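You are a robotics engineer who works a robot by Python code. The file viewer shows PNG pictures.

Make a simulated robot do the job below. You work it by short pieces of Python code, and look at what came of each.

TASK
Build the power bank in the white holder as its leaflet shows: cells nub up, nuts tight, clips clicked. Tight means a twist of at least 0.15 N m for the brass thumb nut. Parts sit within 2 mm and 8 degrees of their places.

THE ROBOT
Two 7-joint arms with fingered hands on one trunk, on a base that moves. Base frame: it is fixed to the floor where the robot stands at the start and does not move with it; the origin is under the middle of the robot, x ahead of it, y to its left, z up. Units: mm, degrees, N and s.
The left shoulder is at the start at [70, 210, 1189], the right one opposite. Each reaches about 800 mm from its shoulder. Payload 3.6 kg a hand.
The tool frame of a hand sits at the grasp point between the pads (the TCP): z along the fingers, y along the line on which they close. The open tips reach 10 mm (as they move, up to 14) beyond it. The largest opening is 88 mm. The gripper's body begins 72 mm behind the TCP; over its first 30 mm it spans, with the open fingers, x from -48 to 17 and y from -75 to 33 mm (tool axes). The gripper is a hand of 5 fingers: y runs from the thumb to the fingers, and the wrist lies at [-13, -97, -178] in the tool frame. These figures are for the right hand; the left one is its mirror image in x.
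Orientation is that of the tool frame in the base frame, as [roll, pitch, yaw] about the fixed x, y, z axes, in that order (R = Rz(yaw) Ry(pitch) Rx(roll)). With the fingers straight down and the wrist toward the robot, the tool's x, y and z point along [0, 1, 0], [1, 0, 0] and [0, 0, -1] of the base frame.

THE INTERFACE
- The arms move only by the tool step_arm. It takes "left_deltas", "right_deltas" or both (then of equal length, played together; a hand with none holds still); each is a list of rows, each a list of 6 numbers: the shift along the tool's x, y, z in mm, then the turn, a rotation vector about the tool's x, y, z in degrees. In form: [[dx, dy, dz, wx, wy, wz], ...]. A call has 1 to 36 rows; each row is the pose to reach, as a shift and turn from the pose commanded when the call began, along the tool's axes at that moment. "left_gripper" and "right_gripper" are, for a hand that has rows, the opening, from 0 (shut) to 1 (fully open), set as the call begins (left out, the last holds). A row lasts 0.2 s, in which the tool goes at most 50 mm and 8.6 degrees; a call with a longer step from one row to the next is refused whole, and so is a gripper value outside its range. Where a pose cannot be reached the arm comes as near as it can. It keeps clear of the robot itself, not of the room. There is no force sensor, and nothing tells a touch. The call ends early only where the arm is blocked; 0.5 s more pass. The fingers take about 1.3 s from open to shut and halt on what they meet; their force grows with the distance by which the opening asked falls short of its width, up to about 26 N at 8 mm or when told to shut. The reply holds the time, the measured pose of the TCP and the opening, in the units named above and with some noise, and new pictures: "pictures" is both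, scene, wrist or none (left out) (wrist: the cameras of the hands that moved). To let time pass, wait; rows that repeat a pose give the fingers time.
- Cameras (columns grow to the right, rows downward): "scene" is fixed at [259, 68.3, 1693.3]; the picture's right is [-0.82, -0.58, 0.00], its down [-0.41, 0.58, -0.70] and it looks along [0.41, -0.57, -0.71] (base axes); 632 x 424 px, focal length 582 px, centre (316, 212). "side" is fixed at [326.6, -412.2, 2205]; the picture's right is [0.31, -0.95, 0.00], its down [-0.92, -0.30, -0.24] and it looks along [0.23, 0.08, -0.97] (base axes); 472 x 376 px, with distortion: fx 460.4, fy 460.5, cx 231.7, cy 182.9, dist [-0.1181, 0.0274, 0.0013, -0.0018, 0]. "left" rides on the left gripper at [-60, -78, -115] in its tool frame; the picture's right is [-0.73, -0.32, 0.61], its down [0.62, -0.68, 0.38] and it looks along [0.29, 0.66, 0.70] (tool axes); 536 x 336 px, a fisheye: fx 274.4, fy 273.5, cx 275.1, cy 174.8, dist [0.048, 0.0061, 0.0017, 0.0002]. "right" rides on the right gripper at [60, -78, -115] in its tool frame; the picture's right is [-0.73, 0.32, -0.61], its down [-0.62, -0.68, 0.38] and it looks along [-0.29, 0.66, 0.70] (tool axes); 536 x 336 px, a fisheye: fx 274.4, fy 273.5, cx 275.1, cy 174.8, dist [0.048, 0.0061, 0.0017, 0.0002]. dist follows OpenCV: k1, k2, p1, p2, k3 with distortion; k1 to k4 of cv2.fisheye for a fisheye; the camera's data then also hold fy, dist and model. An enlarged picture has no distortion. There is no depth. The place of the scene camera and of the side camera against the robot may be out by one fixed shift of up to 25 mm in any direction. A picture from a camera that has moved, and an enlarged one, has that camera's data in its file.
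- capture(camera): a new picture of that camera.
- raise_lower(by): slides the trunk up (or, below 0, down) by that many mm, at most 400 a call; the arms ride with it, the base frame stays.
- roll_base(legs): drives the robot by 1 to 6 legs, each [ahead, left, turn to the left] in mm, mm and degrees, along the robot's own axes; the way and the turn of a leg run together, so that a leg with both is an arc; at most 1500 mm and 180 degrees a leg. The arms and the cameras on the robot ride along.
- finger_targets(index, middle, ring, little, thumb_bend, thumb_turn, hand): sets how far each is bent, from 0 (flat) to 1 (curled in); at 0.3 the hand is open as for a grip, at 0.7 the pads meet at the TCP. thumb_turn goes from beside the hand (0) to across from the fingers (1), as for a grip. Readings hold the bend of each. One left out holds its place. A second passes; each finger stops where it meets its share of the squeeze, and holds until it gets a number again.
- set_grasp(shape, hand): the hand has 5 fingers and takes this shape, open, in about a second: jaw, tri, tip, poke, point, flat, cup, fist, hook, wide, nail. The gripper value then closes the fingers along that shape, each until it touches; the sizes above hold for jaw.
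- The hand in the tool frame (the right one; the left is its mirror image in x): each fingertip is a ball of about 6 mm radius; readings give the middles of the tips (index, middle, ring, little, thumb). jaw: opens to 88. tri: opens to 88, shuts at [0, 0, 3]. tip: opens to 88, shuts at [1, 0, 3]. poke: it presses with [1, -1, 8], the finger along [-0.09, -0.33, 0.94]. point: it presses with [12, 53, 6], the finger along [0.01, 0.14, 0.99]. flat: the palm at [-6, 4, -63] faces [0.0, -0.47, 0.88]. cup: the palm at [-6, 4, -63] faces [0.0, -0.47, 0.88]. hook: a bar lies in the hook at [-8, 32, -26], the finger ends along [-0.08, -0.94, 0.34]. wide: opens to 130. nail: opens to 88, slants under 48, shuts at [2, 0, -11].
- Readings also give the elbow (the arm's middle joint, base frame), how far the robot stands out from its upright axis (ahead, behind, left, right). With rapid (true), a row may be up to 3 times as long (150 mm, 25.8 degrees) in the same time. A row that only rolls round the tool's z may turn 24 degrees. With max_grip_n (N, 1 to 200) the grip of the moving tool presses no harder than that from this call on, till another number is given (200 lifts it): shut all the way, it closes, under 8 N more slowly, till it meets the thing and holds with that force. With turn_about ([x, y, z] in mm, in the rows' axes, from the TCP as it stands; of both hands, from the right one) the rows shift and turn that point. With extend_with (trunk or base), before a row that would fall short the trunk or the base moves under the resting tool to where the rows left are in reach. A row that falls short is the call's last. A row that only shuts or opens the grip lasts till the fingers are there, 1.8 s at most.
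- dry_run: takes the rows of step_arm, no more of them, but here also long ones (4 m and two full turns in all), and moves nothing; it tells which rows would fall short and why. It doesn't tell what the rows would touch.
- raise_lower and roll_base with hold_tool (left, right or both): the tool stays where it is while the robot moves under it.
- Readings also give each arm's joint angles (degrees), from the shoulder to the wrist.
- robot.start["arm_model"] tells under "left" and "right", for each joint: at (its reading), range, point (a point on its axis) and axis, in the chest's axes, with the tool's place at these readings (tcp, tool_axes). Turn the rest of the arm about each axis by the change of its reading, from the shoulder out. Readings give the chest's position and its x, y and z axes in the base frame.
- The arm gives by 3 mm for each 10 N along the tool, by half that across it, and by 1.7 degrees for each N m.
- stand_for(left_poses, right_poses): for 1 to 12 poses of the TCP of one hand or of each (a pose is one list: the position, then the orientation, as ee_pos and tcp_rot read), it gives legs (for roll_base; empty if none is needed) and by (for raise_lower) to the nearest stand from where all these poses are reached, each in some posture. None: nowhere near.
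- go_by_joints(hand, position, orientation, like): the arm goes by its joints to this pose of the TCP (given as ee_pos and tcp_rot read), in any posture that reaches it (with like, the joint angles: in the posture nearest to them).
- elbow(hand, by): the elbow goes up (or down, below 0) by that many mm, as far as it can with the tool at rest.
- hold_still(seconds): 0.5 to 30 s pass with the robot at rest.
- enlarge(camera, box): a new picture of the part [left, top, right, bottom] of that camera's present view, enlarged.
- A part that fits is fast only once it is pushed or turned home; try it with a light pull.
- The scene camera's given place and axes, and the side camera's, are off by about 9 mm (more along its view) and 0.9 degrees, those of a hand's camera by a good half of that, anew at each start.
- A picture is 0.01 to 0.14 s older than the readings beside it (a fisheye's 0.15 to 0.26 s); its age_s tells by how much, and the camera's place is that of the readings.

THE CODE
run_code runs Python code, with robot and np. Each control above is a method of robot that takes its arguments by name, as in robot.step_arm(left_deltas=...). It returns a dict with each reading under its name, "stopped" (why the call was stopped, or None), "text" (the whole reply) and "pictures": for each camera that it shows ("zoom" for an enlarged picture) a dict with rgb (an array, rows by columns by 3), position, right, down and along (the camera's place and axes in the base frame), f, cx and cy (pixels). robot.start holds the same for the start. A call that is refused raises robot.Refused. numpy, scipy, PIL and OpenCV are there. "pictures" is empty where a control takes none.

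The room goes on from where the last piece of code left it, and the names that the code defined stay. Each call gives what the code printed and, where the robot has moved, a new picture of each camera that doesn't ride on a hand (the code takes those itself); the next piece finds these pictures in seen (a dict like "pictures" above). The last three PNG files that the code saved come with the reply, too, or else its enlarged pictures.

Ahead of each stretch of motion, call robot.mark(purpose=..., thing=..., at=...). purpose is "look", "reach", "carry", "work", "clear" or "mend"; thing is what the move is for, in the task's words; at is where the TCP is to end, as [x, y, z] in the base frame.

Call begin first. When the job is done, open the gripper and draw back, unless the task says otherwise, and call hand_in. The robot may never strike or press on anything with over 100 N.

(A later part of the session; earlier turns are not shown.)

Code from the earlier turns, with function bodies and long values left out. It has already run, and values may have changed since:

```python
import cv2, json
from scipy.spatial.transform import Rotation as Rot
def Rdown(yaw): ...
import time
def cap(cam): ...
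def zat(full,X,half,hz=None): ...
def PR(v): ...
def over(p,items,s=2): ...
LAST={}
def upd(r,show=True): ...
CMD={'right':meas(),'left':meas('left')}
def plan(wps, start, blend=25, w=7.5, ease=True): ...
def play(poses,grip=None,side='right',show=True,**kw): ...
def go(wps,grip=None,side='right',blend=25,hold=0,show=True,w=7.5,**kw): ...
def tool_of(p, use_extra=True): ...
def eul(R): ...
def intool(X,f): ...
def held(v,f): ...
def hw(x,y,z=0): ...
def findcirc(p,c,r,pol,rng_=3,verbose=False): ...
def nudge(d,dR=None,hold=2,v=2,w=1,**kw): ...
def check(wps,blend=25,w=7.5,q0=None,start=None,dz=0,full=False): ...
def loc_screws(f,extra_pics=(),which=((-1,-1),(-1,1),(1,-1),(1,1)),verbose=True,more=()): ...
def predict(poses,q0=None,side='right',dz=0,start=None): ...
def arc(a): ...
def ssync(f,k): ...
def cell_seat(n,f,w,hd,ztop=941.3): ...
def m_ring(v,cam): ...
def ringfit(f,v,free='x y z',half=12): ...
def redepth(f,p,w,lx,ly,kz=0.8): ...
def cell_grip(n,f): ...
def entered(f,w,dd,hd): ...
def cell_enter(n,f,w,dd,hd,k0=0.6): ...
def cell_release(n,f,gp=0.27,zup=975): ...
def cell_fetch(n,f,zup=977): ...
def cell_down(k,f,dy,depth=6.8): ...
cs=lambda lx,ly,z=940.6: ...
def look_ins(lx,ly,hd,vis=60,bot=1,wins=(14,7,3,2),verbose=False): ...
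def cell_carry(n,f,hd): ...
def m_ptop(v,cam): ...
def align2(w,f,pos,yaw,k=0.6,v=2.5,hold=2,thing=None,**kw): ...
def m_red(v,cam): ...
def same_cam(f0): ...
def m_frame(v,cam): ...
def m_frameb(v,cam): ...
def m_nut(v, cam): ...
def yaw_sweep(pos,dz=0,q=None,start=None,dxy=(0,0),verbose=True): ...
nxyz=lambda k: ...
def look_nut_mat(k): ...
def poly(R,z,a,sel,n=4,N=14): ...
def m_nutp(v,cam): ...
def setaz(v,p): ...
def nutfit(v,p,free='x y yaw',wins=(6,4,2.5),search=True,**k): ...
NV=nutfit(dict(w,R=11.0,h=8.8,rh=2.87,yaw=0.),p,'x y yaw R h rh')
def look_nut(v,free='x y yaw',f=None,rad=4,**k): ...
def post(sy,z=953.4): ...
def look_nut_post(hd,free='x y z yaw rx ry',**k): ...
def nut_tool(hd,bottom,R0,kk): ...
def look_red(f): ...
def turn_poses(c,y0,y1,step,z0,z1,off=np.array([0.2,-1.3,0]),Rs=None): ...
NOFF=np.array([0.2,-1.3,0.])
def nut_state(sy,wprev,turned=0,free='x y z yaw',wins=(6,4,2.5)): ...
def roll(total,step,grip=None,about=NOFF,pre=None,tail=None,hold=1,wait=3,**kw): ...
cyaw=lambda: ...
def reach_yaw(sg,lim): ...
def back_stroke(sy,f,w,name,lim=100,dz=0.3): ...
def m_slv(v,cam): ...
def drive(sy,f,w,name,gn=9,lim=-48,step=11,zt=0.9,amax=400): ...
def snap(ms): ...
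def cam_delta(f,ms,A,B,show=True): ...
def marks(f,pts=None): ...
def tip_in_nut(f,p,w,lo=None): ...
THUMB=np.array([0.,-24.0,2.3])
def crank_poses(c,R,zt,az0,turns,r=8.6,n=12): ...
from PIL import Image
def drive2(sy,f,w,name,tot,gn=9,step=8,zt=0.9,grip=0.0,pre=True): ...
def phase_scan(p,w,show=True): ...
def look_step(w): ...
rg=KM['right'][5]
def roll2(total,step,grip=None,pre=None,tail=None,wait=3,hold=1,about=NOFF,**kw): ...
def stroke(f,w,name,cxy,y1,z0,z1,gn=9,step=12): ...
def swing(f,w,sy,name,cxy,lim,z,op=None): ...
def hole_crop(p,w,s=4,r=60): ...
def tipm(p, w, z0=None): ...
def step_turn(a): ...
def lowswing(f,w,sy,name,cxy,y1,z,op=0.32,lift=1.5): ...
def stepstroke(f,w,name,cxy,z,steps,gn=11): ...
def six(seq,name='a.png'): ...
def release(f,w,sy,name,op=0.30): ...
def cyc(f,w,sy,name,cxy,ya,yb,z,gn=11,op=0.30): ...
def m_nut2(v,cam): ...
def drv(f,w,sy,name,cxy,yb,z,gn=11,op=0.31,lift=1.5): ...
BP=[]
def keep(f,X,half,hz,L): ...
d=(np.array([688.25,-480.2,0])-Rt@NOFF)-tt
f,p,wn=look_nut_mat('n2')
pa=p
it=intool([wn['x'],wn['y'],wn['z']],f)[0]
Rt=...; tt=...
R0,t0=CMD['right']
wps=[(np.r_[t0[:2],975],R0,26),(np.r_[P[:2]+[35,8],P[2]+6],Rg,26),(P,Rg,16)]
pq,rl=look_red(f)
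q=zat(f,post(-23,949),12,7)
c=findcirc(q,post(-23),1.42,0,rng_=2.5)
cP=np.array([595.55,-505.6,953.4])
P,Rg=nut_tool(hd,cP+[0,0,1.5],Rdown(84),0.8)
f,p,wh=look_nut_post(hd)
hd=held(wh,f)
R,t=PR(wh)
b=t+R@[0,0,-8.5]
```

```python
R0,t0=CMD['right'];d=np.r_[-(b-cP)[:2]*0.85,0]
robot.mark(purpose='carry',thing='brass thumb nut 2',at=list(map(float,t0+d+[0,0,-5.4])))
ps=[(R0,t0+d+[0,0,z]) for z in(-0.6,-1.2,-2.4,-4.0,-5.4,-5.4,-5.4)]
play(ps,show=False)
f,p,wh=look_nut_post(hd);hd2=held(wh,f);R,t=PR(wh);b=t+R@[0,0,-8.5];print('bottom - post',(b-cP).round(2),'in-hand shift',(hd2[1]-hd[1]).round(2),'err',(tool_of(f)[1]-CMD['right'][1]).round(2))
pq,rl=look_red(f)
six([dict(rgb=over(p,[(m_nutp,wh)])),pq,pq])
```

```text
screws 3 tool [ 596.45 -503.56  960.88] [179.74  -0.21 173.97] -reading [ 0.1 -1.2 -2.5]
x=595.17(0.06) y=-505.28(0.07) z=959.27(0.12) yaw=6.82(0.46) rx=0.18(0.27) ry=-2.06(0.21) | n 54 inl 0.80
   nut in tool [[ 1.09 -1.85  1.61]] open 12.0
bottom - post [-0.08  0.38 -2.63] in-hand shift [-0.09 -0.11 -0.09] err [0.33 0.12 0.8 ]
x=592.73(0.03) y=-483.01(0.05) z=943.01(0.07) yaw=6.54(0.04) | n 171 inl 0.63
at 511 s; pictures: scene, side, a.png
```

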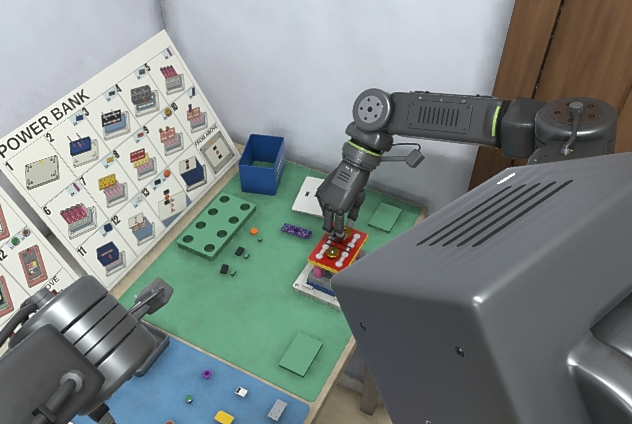

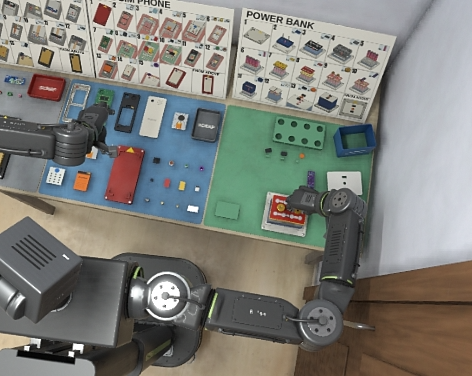

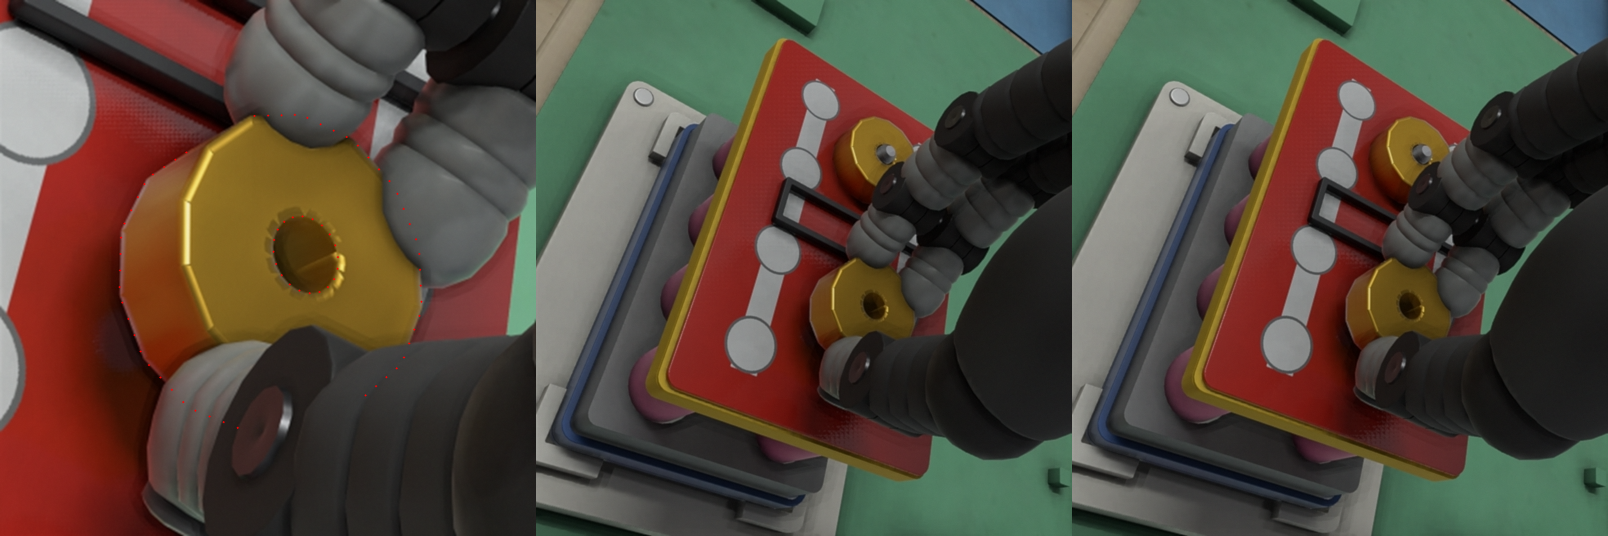

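```python
R0,t0=CMD['right'];hd=hd2
robot.mark(purpose='carry',thing='brass thumb nut 2',at=list(map(float,t0+[0.1,-0.3,-5.8])))
go([(t0+[0.1,-0.3,-5.8],Rdown(84),2)],hold=2,show=False)
f,p,wh=look_nut_post(hd);hd2=held(wh,f);R,t=PR(wh);b=t+R@[0,0,-8.5];print('bottom - post',(b-cP).round(2),'in-hand shift',(hd2[1]-hd[1]).round(2),'err',(tool_of(f)[1]-CMD['right'][1]).round(2))
print(reach_yaw(-1,-48))
six([dict(rgb=over(p,[(m_nutp,wh)])),p,p])
```

```text
screws 3 tool [ 596.84 -503.46  954.88] [179.74  -0.18 173.91] -reading [ 0.2 -0.3 -0.5]
x=596.00(0.06) y=-505.17(0.07) z=953.27(0.12) yaw=7.40(0.50) rx=0.07(0.27) ry=-0.57(0.23) | n 52 inl 0.83
   nut in tool [[ 0.65 -1.79  1.6 ]] open 12.0
bottom - post [ 0.53  0.45 -8.63] in-hand shift [-0.43  0.05 -0.01] err [0.62 0.52 0.6 ]
-48.0
at 512 s; pictures: scene, side, a.png
```

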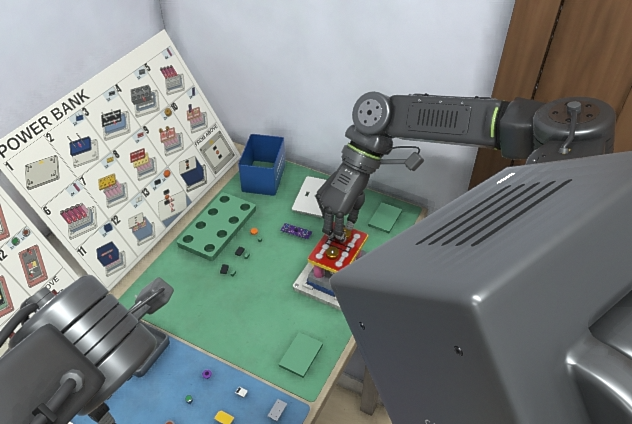

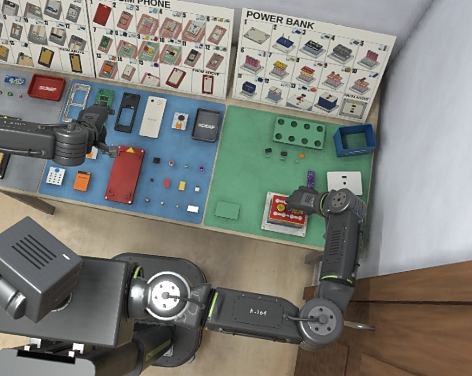

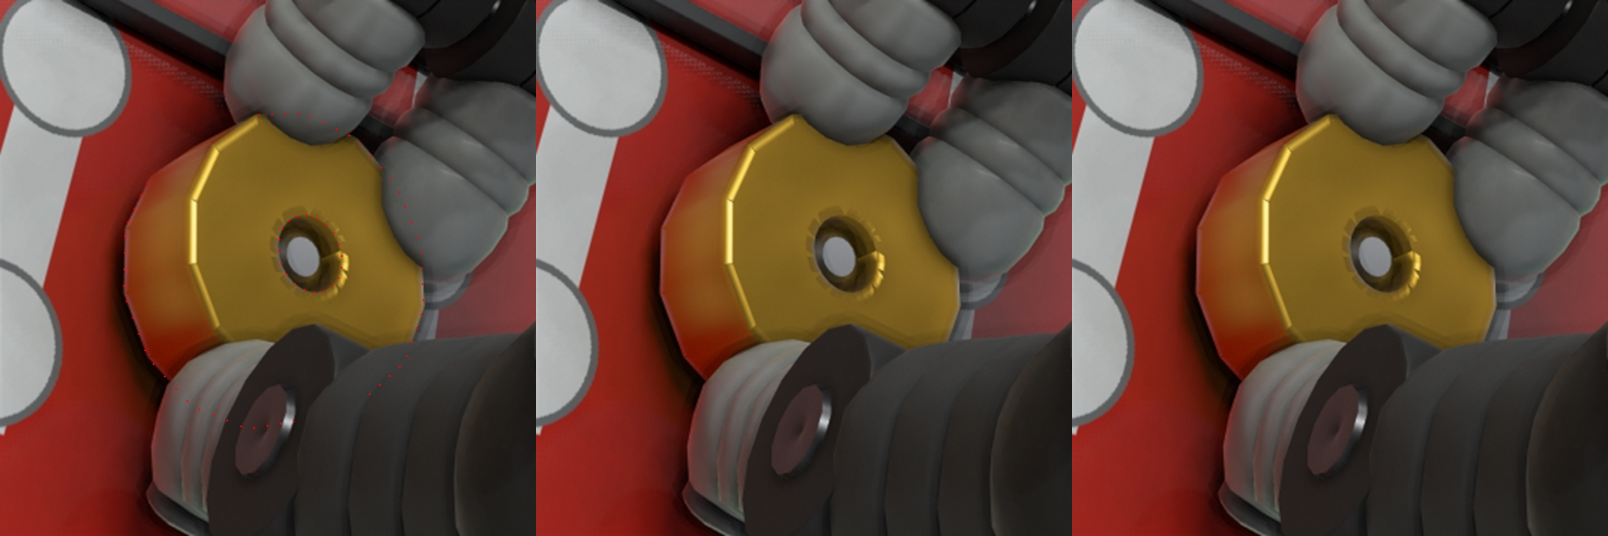

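```python
TIPH=-1.3;print(tip_in_nut(f,p,wh)[:2]);hd=hd2
R0,t0=CMD['right'];robot.mark(purpose='work',thing='brass thumb nut 2',at=list(map(float,t0+[-0.3,-0.3,-1.3])))
nudge([-0.3,-0.3,-1.3],hold=2,show=False)
f,p,wh=look_nut_post(hd);hd2=held(wh,f);print('in-hand shift',(hd2[1]-hd[1]).round(2),'err',(tool_of(f)[1]-CMD['right'][1]).round(2),'tip',tip_in_nut(f,p,wh)[:2])
six([p])
```

```text
(np.float64(-0.9508704860119224), np.float64(0.05077518464737772))
screws 3 tool [ 596.7  -503.42  954.38] [179.69  -0.1  173.89] -reading [ 0.2  0.2 -0.8]
x=595.98(0.06) y=-505.23(0.07) z=953.25(0.12) yaw=7.48(0.48) rx=0.93(0.27) ry=-0.72(0.22) | n 49 inl 0.86
   nut in tool [[ 0.53 -1.88  1.12]] open 12.2
in-hand shift [-0.13 -0.09 -0.49] err [0.78 0.86 1.4 ] tip (np.float64(-1.0056928978534643), np.float64(0.01942859705711632))
at 513 s; pictures: scene, side, a.png
```

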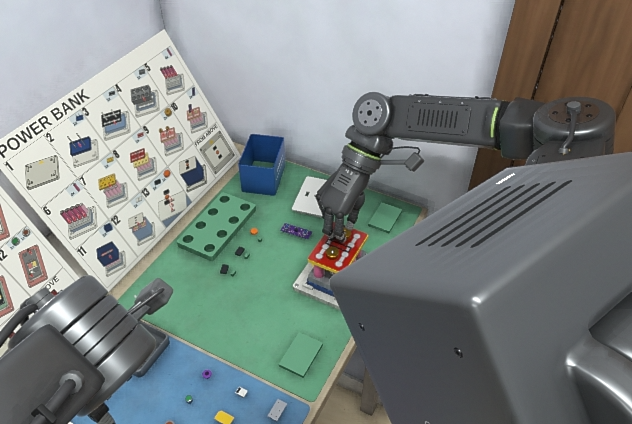

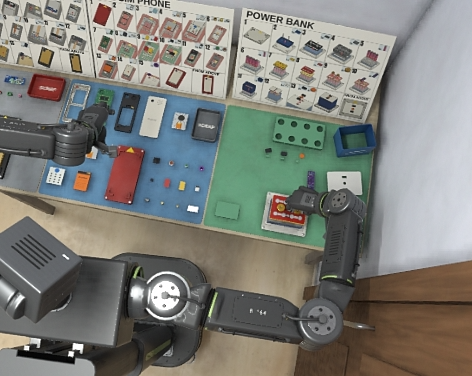

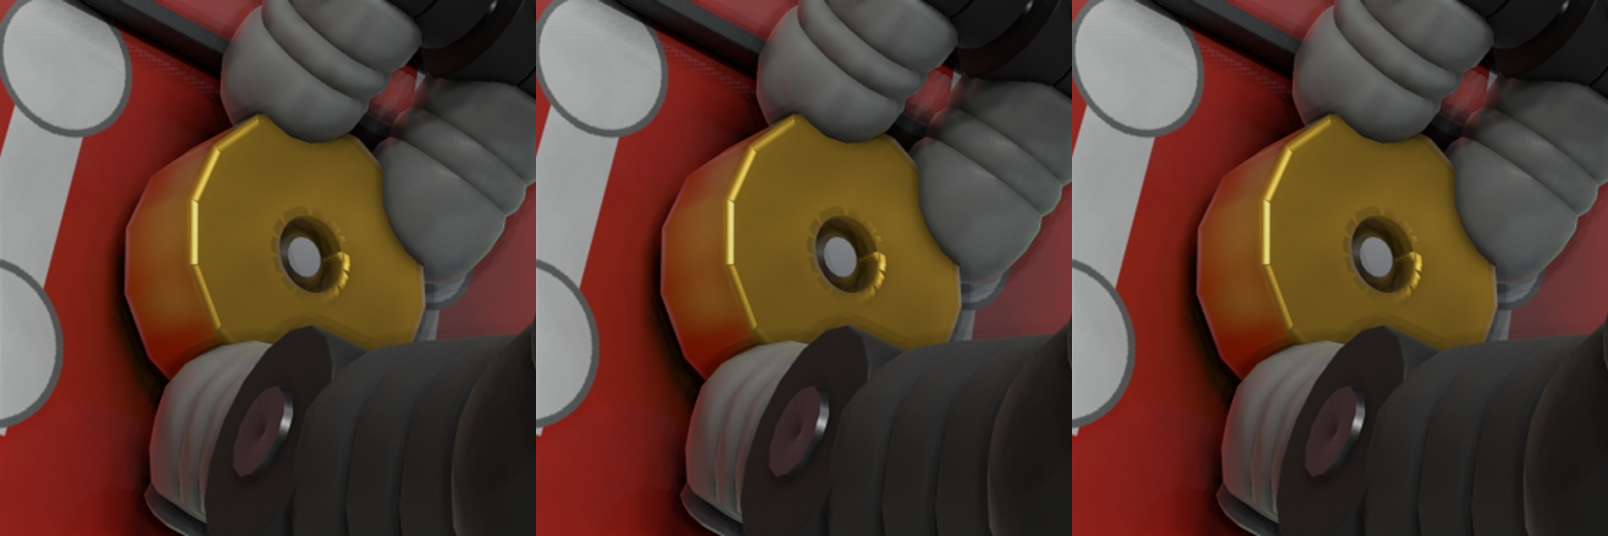

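```python
robot.mark(purpose='work',thing='brass thumb nut 2',at=list(map(float,CMD['right'][1])))
roll2(110,12,wait=0,hold=1,about=np.array([0.6,-1.7,0]),tail=[0,0,0.6])
w=dict(wh,rx=0,ry=0);f,pb=look_step(w)
r=robot.step_arm(right_deltas=[[0,0,0,0,0,0]],right_gripper=0.40);upd(r,False)
TIPH=-1.0
f,p,w2=nut_state(-23,w,108);print(tipm(p,w2));pq,rl=look_red(f)
six([pb,p,pq]);print(THUMB)
```

```text
cmd yaw -26.00 cam yaw -26.00 lag 0.00 err [-0.68 -0.5   0.7 ] open 11.2 [[8.2, 11.8, 3.0], [-6.7, 10.0, 3.2]] [0.1, -15.1, 3.3]
x=595.57(0.04) y=-505.39(0.07) z=953.49(0.10) yaw=-103.11(0.43) | n 72 inl 0.75
   nut in tool [[ 1.18 -0.82  0.89]] open 35.5
   t 517.6 screws 3 tool [ 595.78 -506.81  954.38] yaw -26.22 err [-0.64  0.38  0.8 ] | tip over nut -0.72 (0.02) q [  83.  114. -104.  130.   41.  -56.   73.]
(np.float64(-0.32011100510464985), np.float64(0.028818204164134935), np.float64(2.830319972535172))
x=592.96(0.02) y=-482.19(0.02) z=941.55(0.06) yaw=6.73(0.03) | n 196 inl 0.84
[  0.  -24.    2.3]
at 518 s; pictures: scene, side, a.png
```

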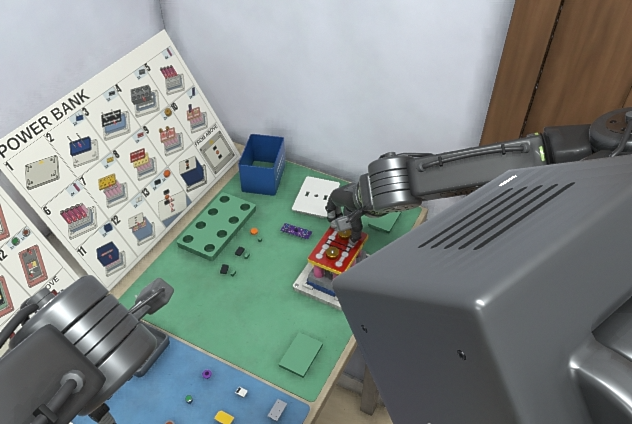

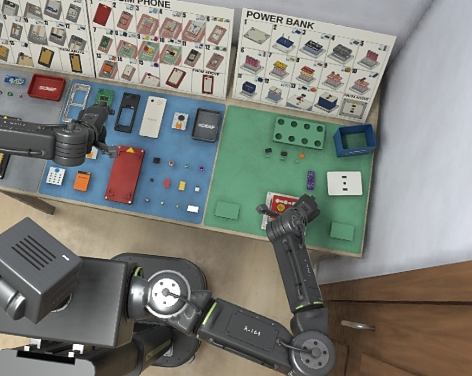

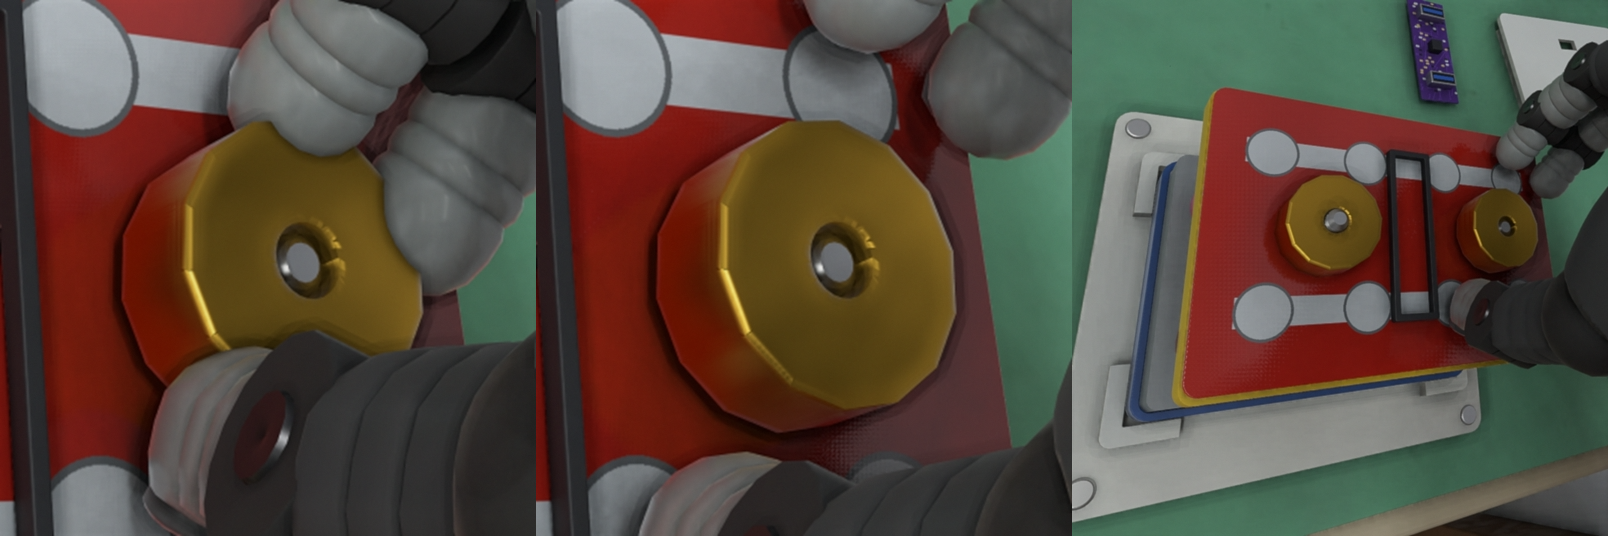

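```python
w=dict(w2);ssync(f,0.3);R0,t0=CMD['right'];Rk=Rdown(-20)
th=np.array(LAST['right_fingertips'][4]);print(th);THUMB=np.array([0.,-23.7,2.5])
cN=np.array([595.6,-505.45,953.5]);az0=160.
def thumb_at(az,r,z): return np.r_[cN[:2]+r*np.array([np.cos(np.radians(az)),np.sin(np.radians(az))]),z]-Rk@np.r_[THUMB[:2],0]
robot.mark(purpose='work',thing='brass thumb nut 2',at=list(map(float,thumb_at(az0-180,8.6,956))))
wps=[(np.r_[t0[:2],964.5],R0,6),(thumb_at(az0,8.3,965),Rk,8),(thumb_at(az0,8.3,956.2),Rk,4)]
ps=plan(wps,CMD['right'],2,7.5);ps+=[ps[-1]]
pc=crank_poses(cN,Rk,956.0,az0,0.5,r=8.8,n=12)
Q,el,e=predict(ps+pc);print(len(ps),Q[-1].round(0),np.minimum(Q-rg[:,0],rg[:,1]-Q).min(),e)
play(ps+[ps[-1]],show=False)
f,pa=look_step(w);Rt,tt=tool_of(f);thw=tt+Rt@np.array(LAST['right_fingertips'][4]);print('thumb - nut',(thw-cN).round(2));pq,rl=look_red(f)
six([pa,pq,pq])
```

```text
arm err [-0.64  0.38  0.8 ]
[  0.4 -24.3   1.9]
8 [  82.  109. -102.  122.   48.  -50.   63.] 14.099999999999994 1.8916419629582042e-05
cmd yaw -20.00 cam yaw -20.12 lag -0.12 err [-0.36  0.88  4.24] open 35.5 [[8.3, 24.6, 3.2], [-8.0, 23.7, 2.9]] [0.4, -24.3, 1.9]
thumb - nut [-8.57  4.36  5.13]
x=593.00(0.02) y=-482.18(0.02) z=941.52(0.06) yaw=6.72(0.03) | n 219 inl 0.89
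at 520 s; pictures: scene, side, a.png
```

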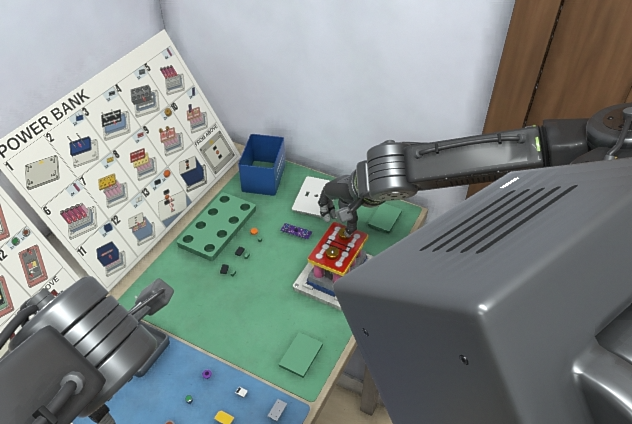

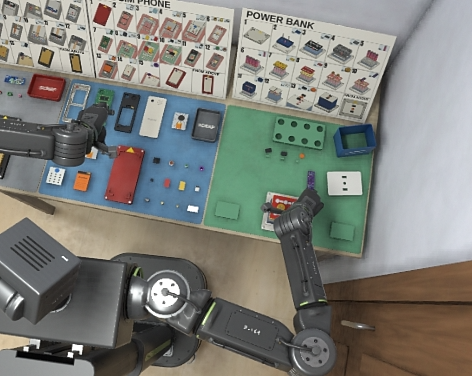

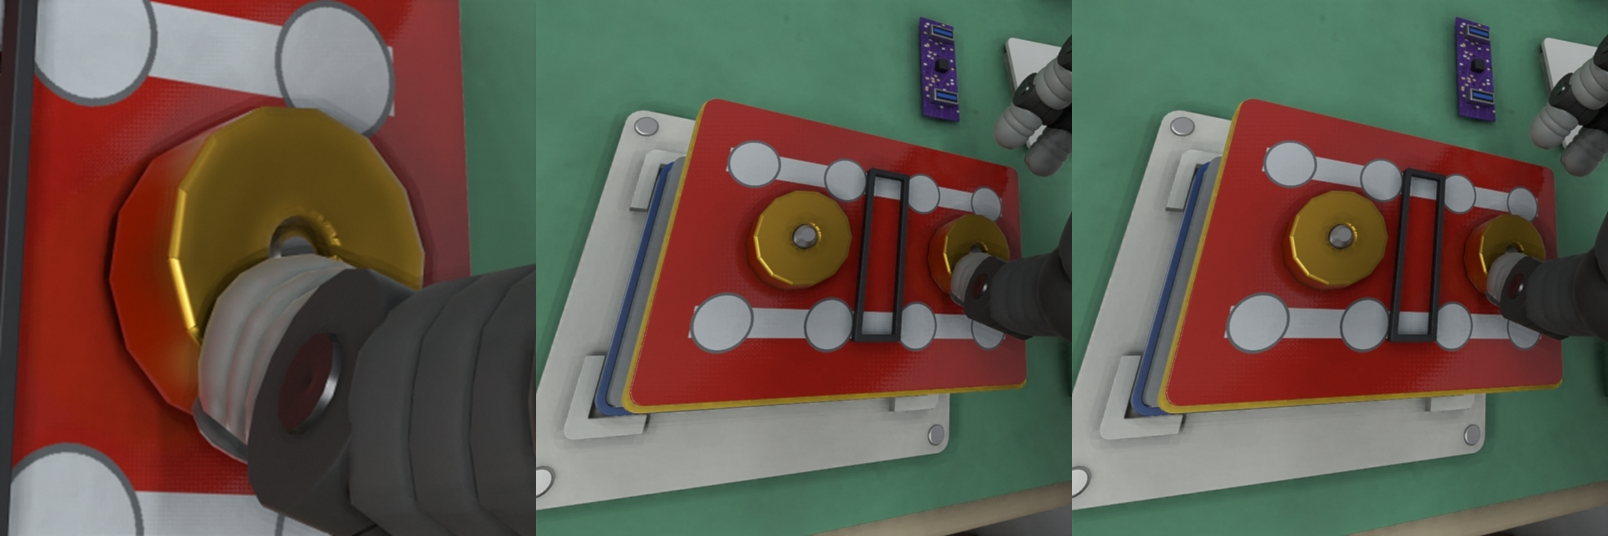

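```python
cO=cN+[0.3,-0.7,0]
pc=crank_poses(cO,Rk,956.0,az0-3,0.5,r=9.0,n=12)
play(pc+[pc[-1]]*2,show=False)
f,pb=look_step(w);Rt,tt=tool_of(f);thw=tt+Rt@np.array(LAST['right_fingertips'][4]);print('thumb - nut',(thw-cN).round(2));pq,rl=look_red(f)
six([pa,pb,pq])
```

```text
cmd yaw -20.00 cam yaw -20.05 lag -0.05 err [-4.72  4.65  8.03] open 36.4 [[8.3, 24.6, 3.2], [-8.0, 23.7, 2.9]] [3.2, -28.0, 3.4]
thumb - nut [0.89 4.96 7.56]
x=592.38(0.05) y=-482.19(0.03) z=943.83(0.13) yaw=7.22(0.07) | n 57 inl 0.63
at 522 s; pictures: scene, side, a.png
```

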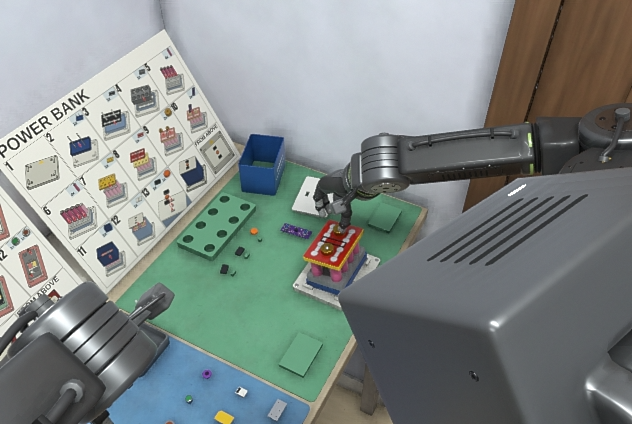

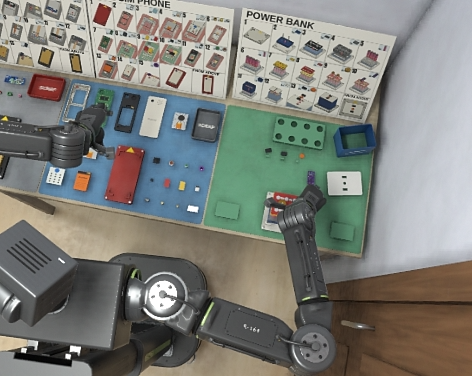

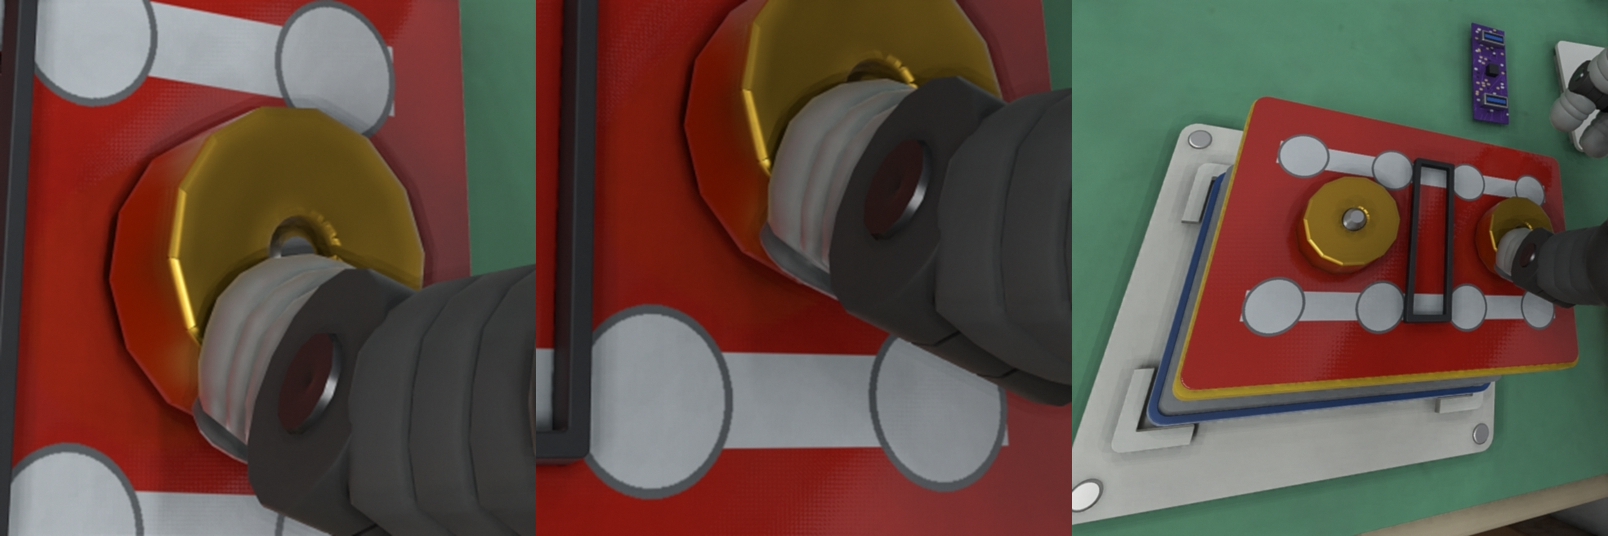

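```python
R0,t0=CMD['right'];tb=thumb_at(az0,8.3,957.5)+[0.8,-0.3,0]
robot.mark(purpose='mend',thing='power bank stack',at=list(map(float,tb)))
go([(tb,Rk,2.8)],hold=2,show=False)
f,pb=look_step(w);pq,rl=look_red(f)
def corners(f,name='c.png'):
    ims=[]
    for sx,sy in[(-1,1),(1,1),(-1,-1),(1,-1)]:
        q=zat(f,hw(36*sx,51*sy,5),20,8)
        if q is not None: ims.append(cv2.resize(q['rgb'],(450,450)))
    Image.fromarray(np.hstack(ims)).save(name)
corners(f);six([pb,pq,pq])
```

```text
cmd yaw -20.00 cam yaw -20.17 lag -0.17 err [-0.45  2.09  3.03] open 33.7 [[8.3, 24.6, 3.2], [-8.0, 23.7, 2.9]] [-0.7, -23.2, 2.0]
x=593.88(0.04) y=-482.49(0.04) z=942.60(0.09) yaw=8.49(0.06) | n 134 inl 0.46
at 525 s; pictures: scene, side, c.png, a.png
```

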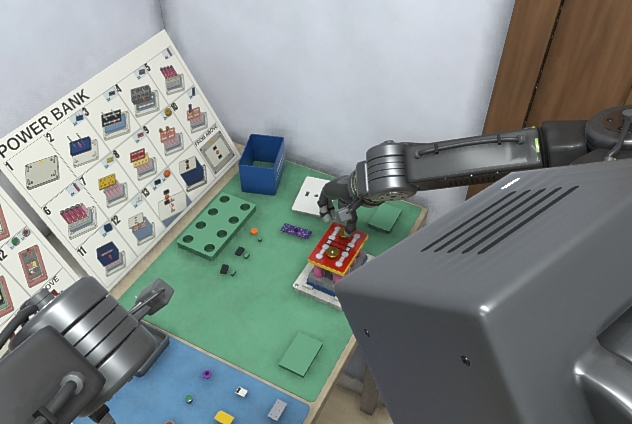

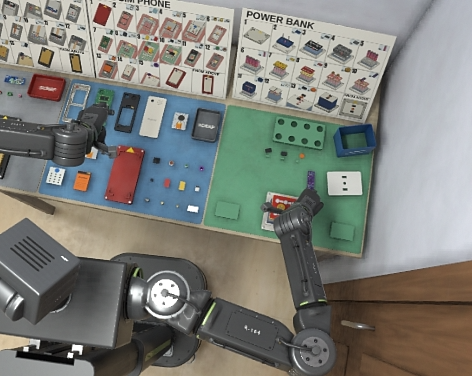

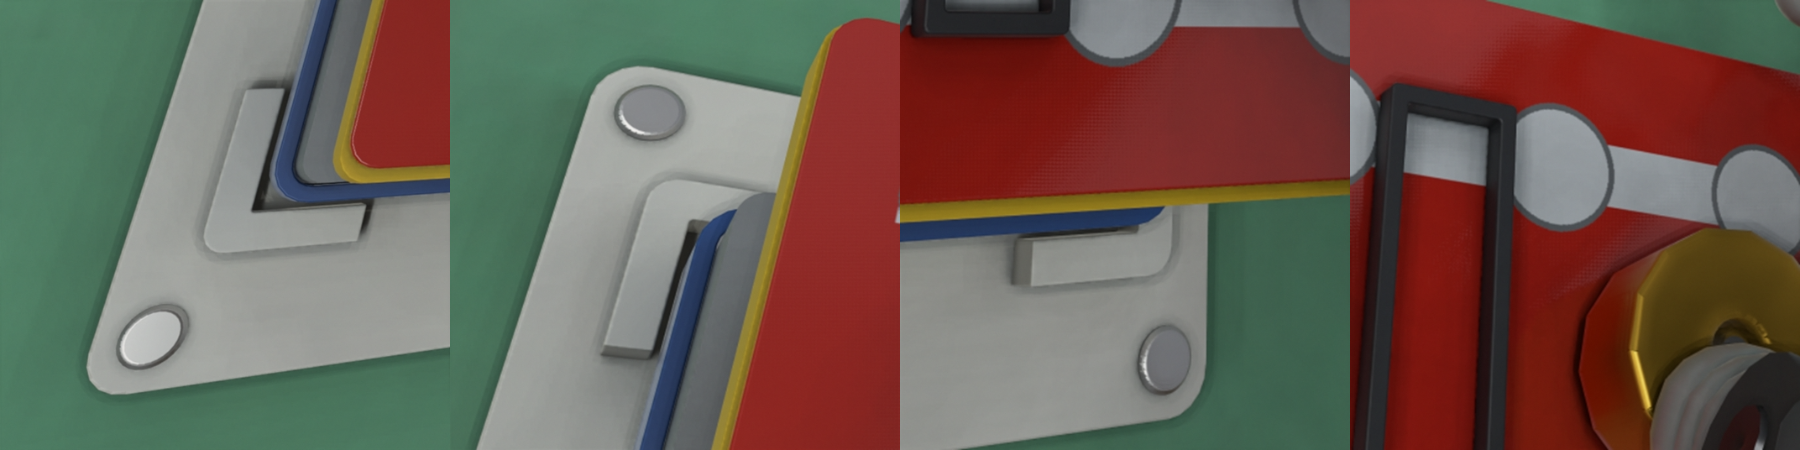

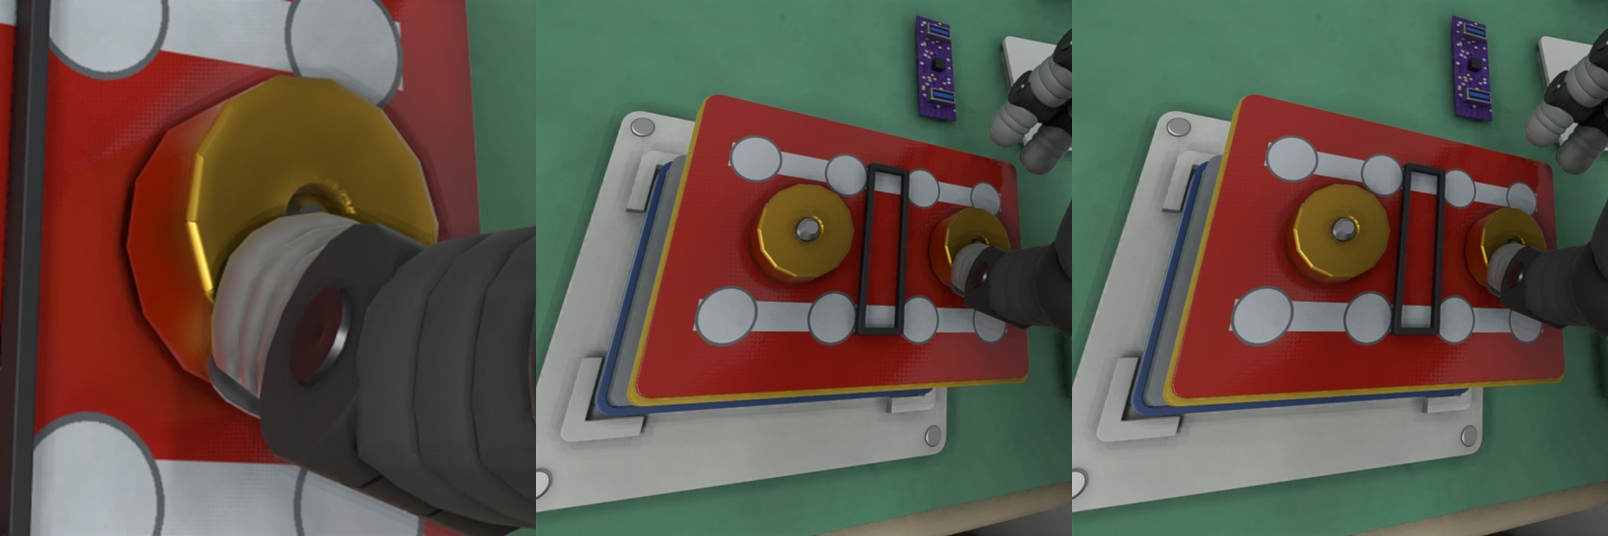

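```python
R0,t0=CMD['right'];cN=np.array([595.6,-505.45,953.5]);POFF=np.array([0.,0.2,0.])
R1=Rdown(0);t1=cN-R1@POFF
robot.mark(purpose='mend',thing='power bank stack',at=list(map(float,t0+[-1.5,0.5,10])))
ps=[(R0,t0+d) for d in([-1,0.4,0.6],[-1.6,0.6,2],[-1.6,0.6,5],[-1.6,0.6,10])]
ps+=plan([(np.r_[t1[:2],969],R1,8)],ps[-1],2,7.5)
play(ps+[ps[-1]],show=False)
TIPH=-0.9
f,p,w2=nut_state(-23,dict(w,x=595.6,y=-505.45,z=953.5));print(w2['yaw']-w['yaw']);pq,rl=look_red(f);corners(f);six([p,pq,pq])
```

```text
x=595.82(0.06) y=-505.40(0.05) z=953.23(0.11) yaw=-104.00(0.42) | n 67 inl 0.84
   nut in tool [[ 0.06 -0.51 15.39]] open 33.7
   t 527.3 screws 3 tool [ 596.34 -505.47  968.62] yaw -0.31 err [ 0.94 -0.02 -0.38] | tip over nut -0.68 (0.03) q [ 79. 117. -99. 125.  64. -38.  32.]
-0.8894946579789291
x=593.06(0.04) y=-482.05(0.02) z=941.59(0.07) yaw=6.81(0.03) | n 207 inl 0.86
at 527 s; pictures: scene, side, c.png, a.png
```

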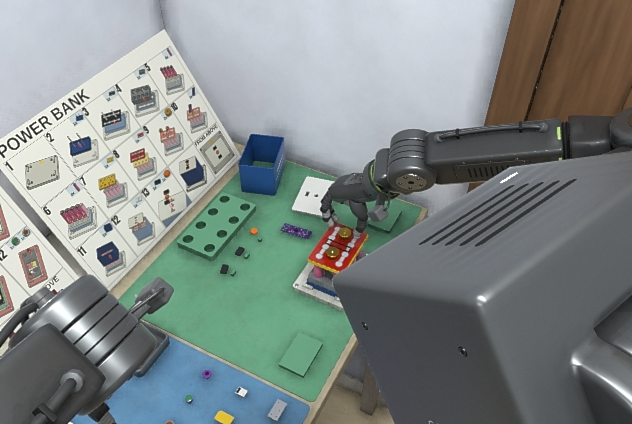

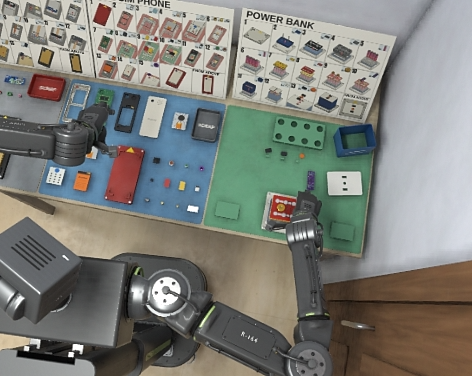

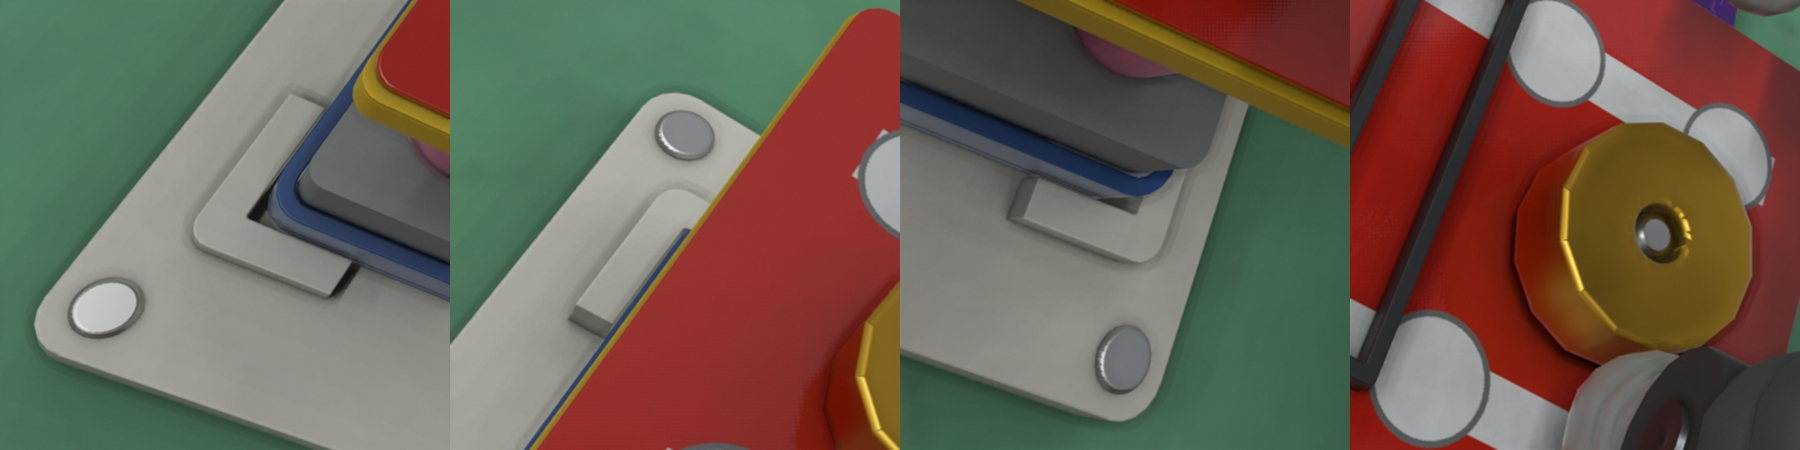

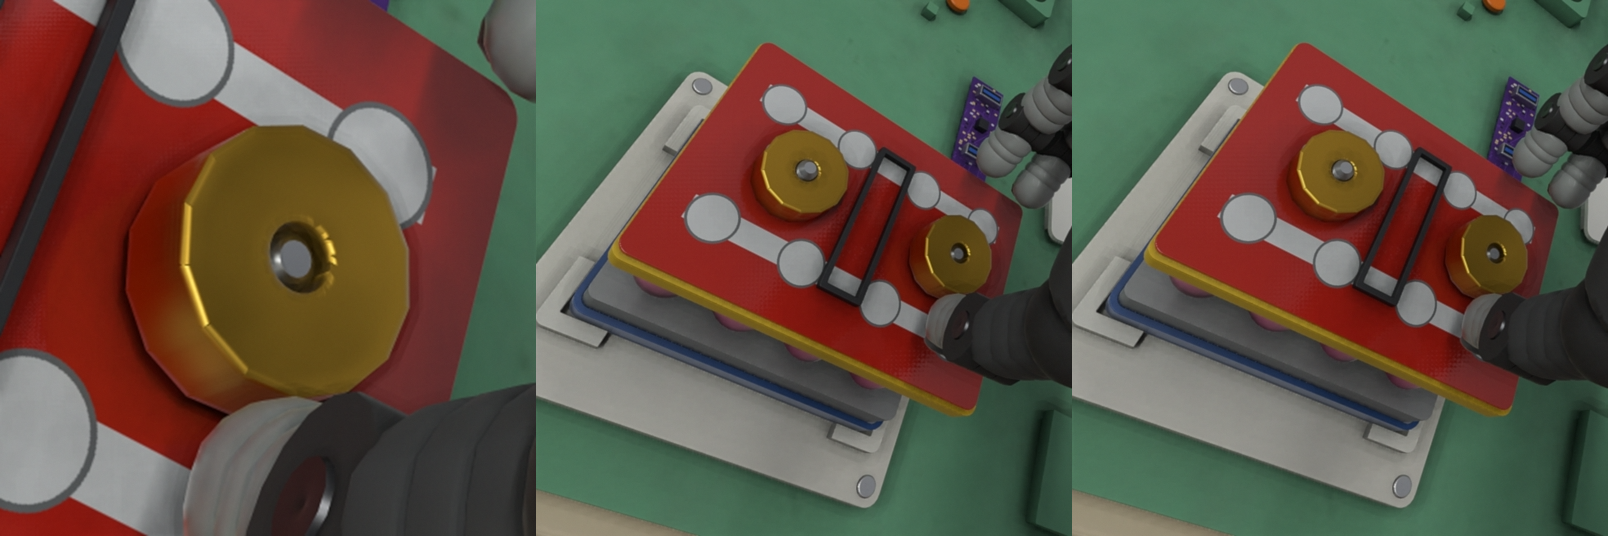

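```python
w=dict(w2);cN=np.array([595.7,-505.45,953.4])
def rows_play(poses,about,grip=None,**kw):
    R0,t0=CMD['right'];c0=t0+R0@about;rows=[]
    for R,t in poses:
        rows.append(list(map(float,R0.T@(t+R@about-c0)))+list(map(float,np.degrees(Rot.from_matrix(R0.T@R).as_rotvec()))))
    args=dict(right_deltas=rows,turn_about=list(map(float,about)))
    if grip is not None: args['right_gripper']=float(grip)
    r=robot.step_arm(**args,**kw);upd(r,False);CMD['right']=poses[-1]
    if r['stopped']: print('STOPPED',r['text'][:300])
def at_(yaw,z,c=None): R=Rdown(yaw);return R,np.r_[(cN if c is None else c)[:2],z]-R@POFF
def sweep(ya,yb,za,zb,step,c=None):
    n=int(np.ceil(abs(ya-yb)/step))+1;wt=np.ones(n);wt[0]=wt[-1]=0.5;fr=np.cumsum(wt)/wt.sum();return [at_(ya+(yb-ya)*a,za+(zb-za)*a,c) for a in fr]
R0,t0=CMD['right'];CMD['right']=(Rdown(0),t0)
y1=reach_yaw(1,86);print(y1)
robot.mark(purpose='work',thing='brass thumb nut 2',at=list(map(float,at_(y1,958)[1])))
ps=sweep(0,y1,968,965,16);rows_play(ps+[ps[-1]]*2,POFF,grip=0.07,max_grip_n=200)
f,pa=look_step(w);print(intool(cN,f).round(2))
six([pa])
```

```text
84.0
cmd yaw 84.00 cam yaw 84.13 lag 0.13 err [ 1.28 -0.33 -0.48] open 4.7 [[7.7, 8.7, 3.8], [-6.9, 8.8, 3.7]] [0.1, -9.4, 3.2]
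[[ 1.33  0.39 11.11]]
at 529 s; pictures: scene, side, a.png
```

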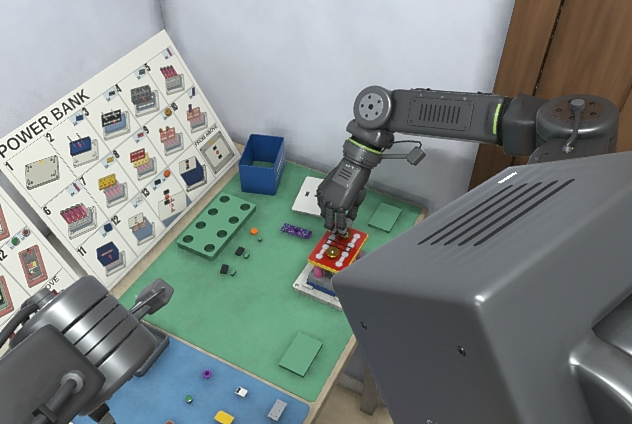

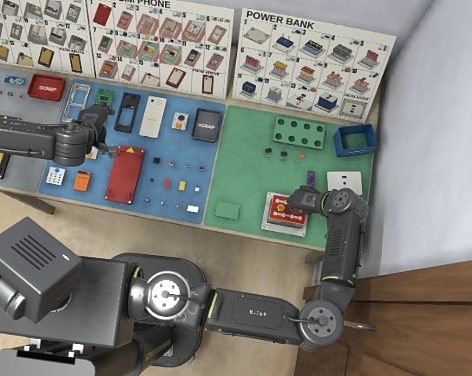

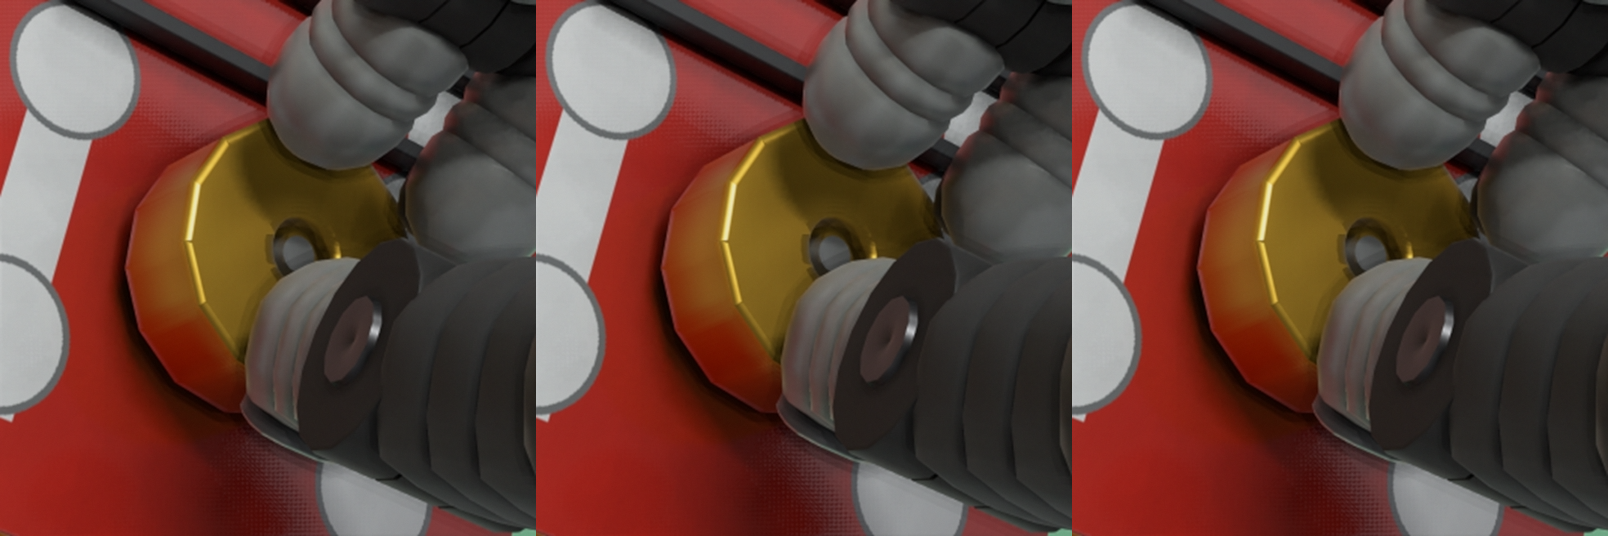

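```python
cC=cN+[-0.6,0.1,0];y0=reach_yaw(-1,-44);print(y0)
robot.mark(purpose='work',thing='brass thumb nut 2',at=list(map(float,at_(y0,958)[1])))
ps=[at_(84,961.5,cC),at_(84,958,cC)]+sweep(84,y0,958,957.6,13,cC);rows_play(ps+[ps[-1]]*2,POFF)
f,pb=look_step(w);pq,rl=look_red(f)
ps=[at_(y0,962,cC),at_(y0,965.5,cC),at_(y0,965.5,cC)];rows_play(ps,POFF)
f,p,w2=nut_state(-23,w,120);print(w['yaw']-w2['yaw'])
six([pb,p,pq])
```

```text
-44.0
cmd yaw -44.00 cam yaw -43.69 lag 0.31 err [1.36 0.24 4.87] open 5.1 [[7.2, 9.0, 3.5], [-6.9, 8.8, 3.7]] [0.1, -9.4, 3.2]
x=592.97(0.02) y=-482.10(0.03) z=941.91(0.06) yaw=6.86(0.03) | n 211 inl 0.86
x=595.67(0.03) y=-505.78(0.13) z=952.62(0.18) yaw=-214.36(0.59) | n 45 inl 0.56
   nut in tool [[-0.02  0.66 13.17]] open 5.1
   t 533.6 screws 3 tool [ 595.18 -505.35  965.78] yaw -43.92 err [ 0.22 -0.14  0.28] | tip over nut -0.36 (0.12) q [  84.  109. -102.  132.   40.  -72.   92.]
110.35868415730248
at 534 s; pictures: scene, side, a.png
```

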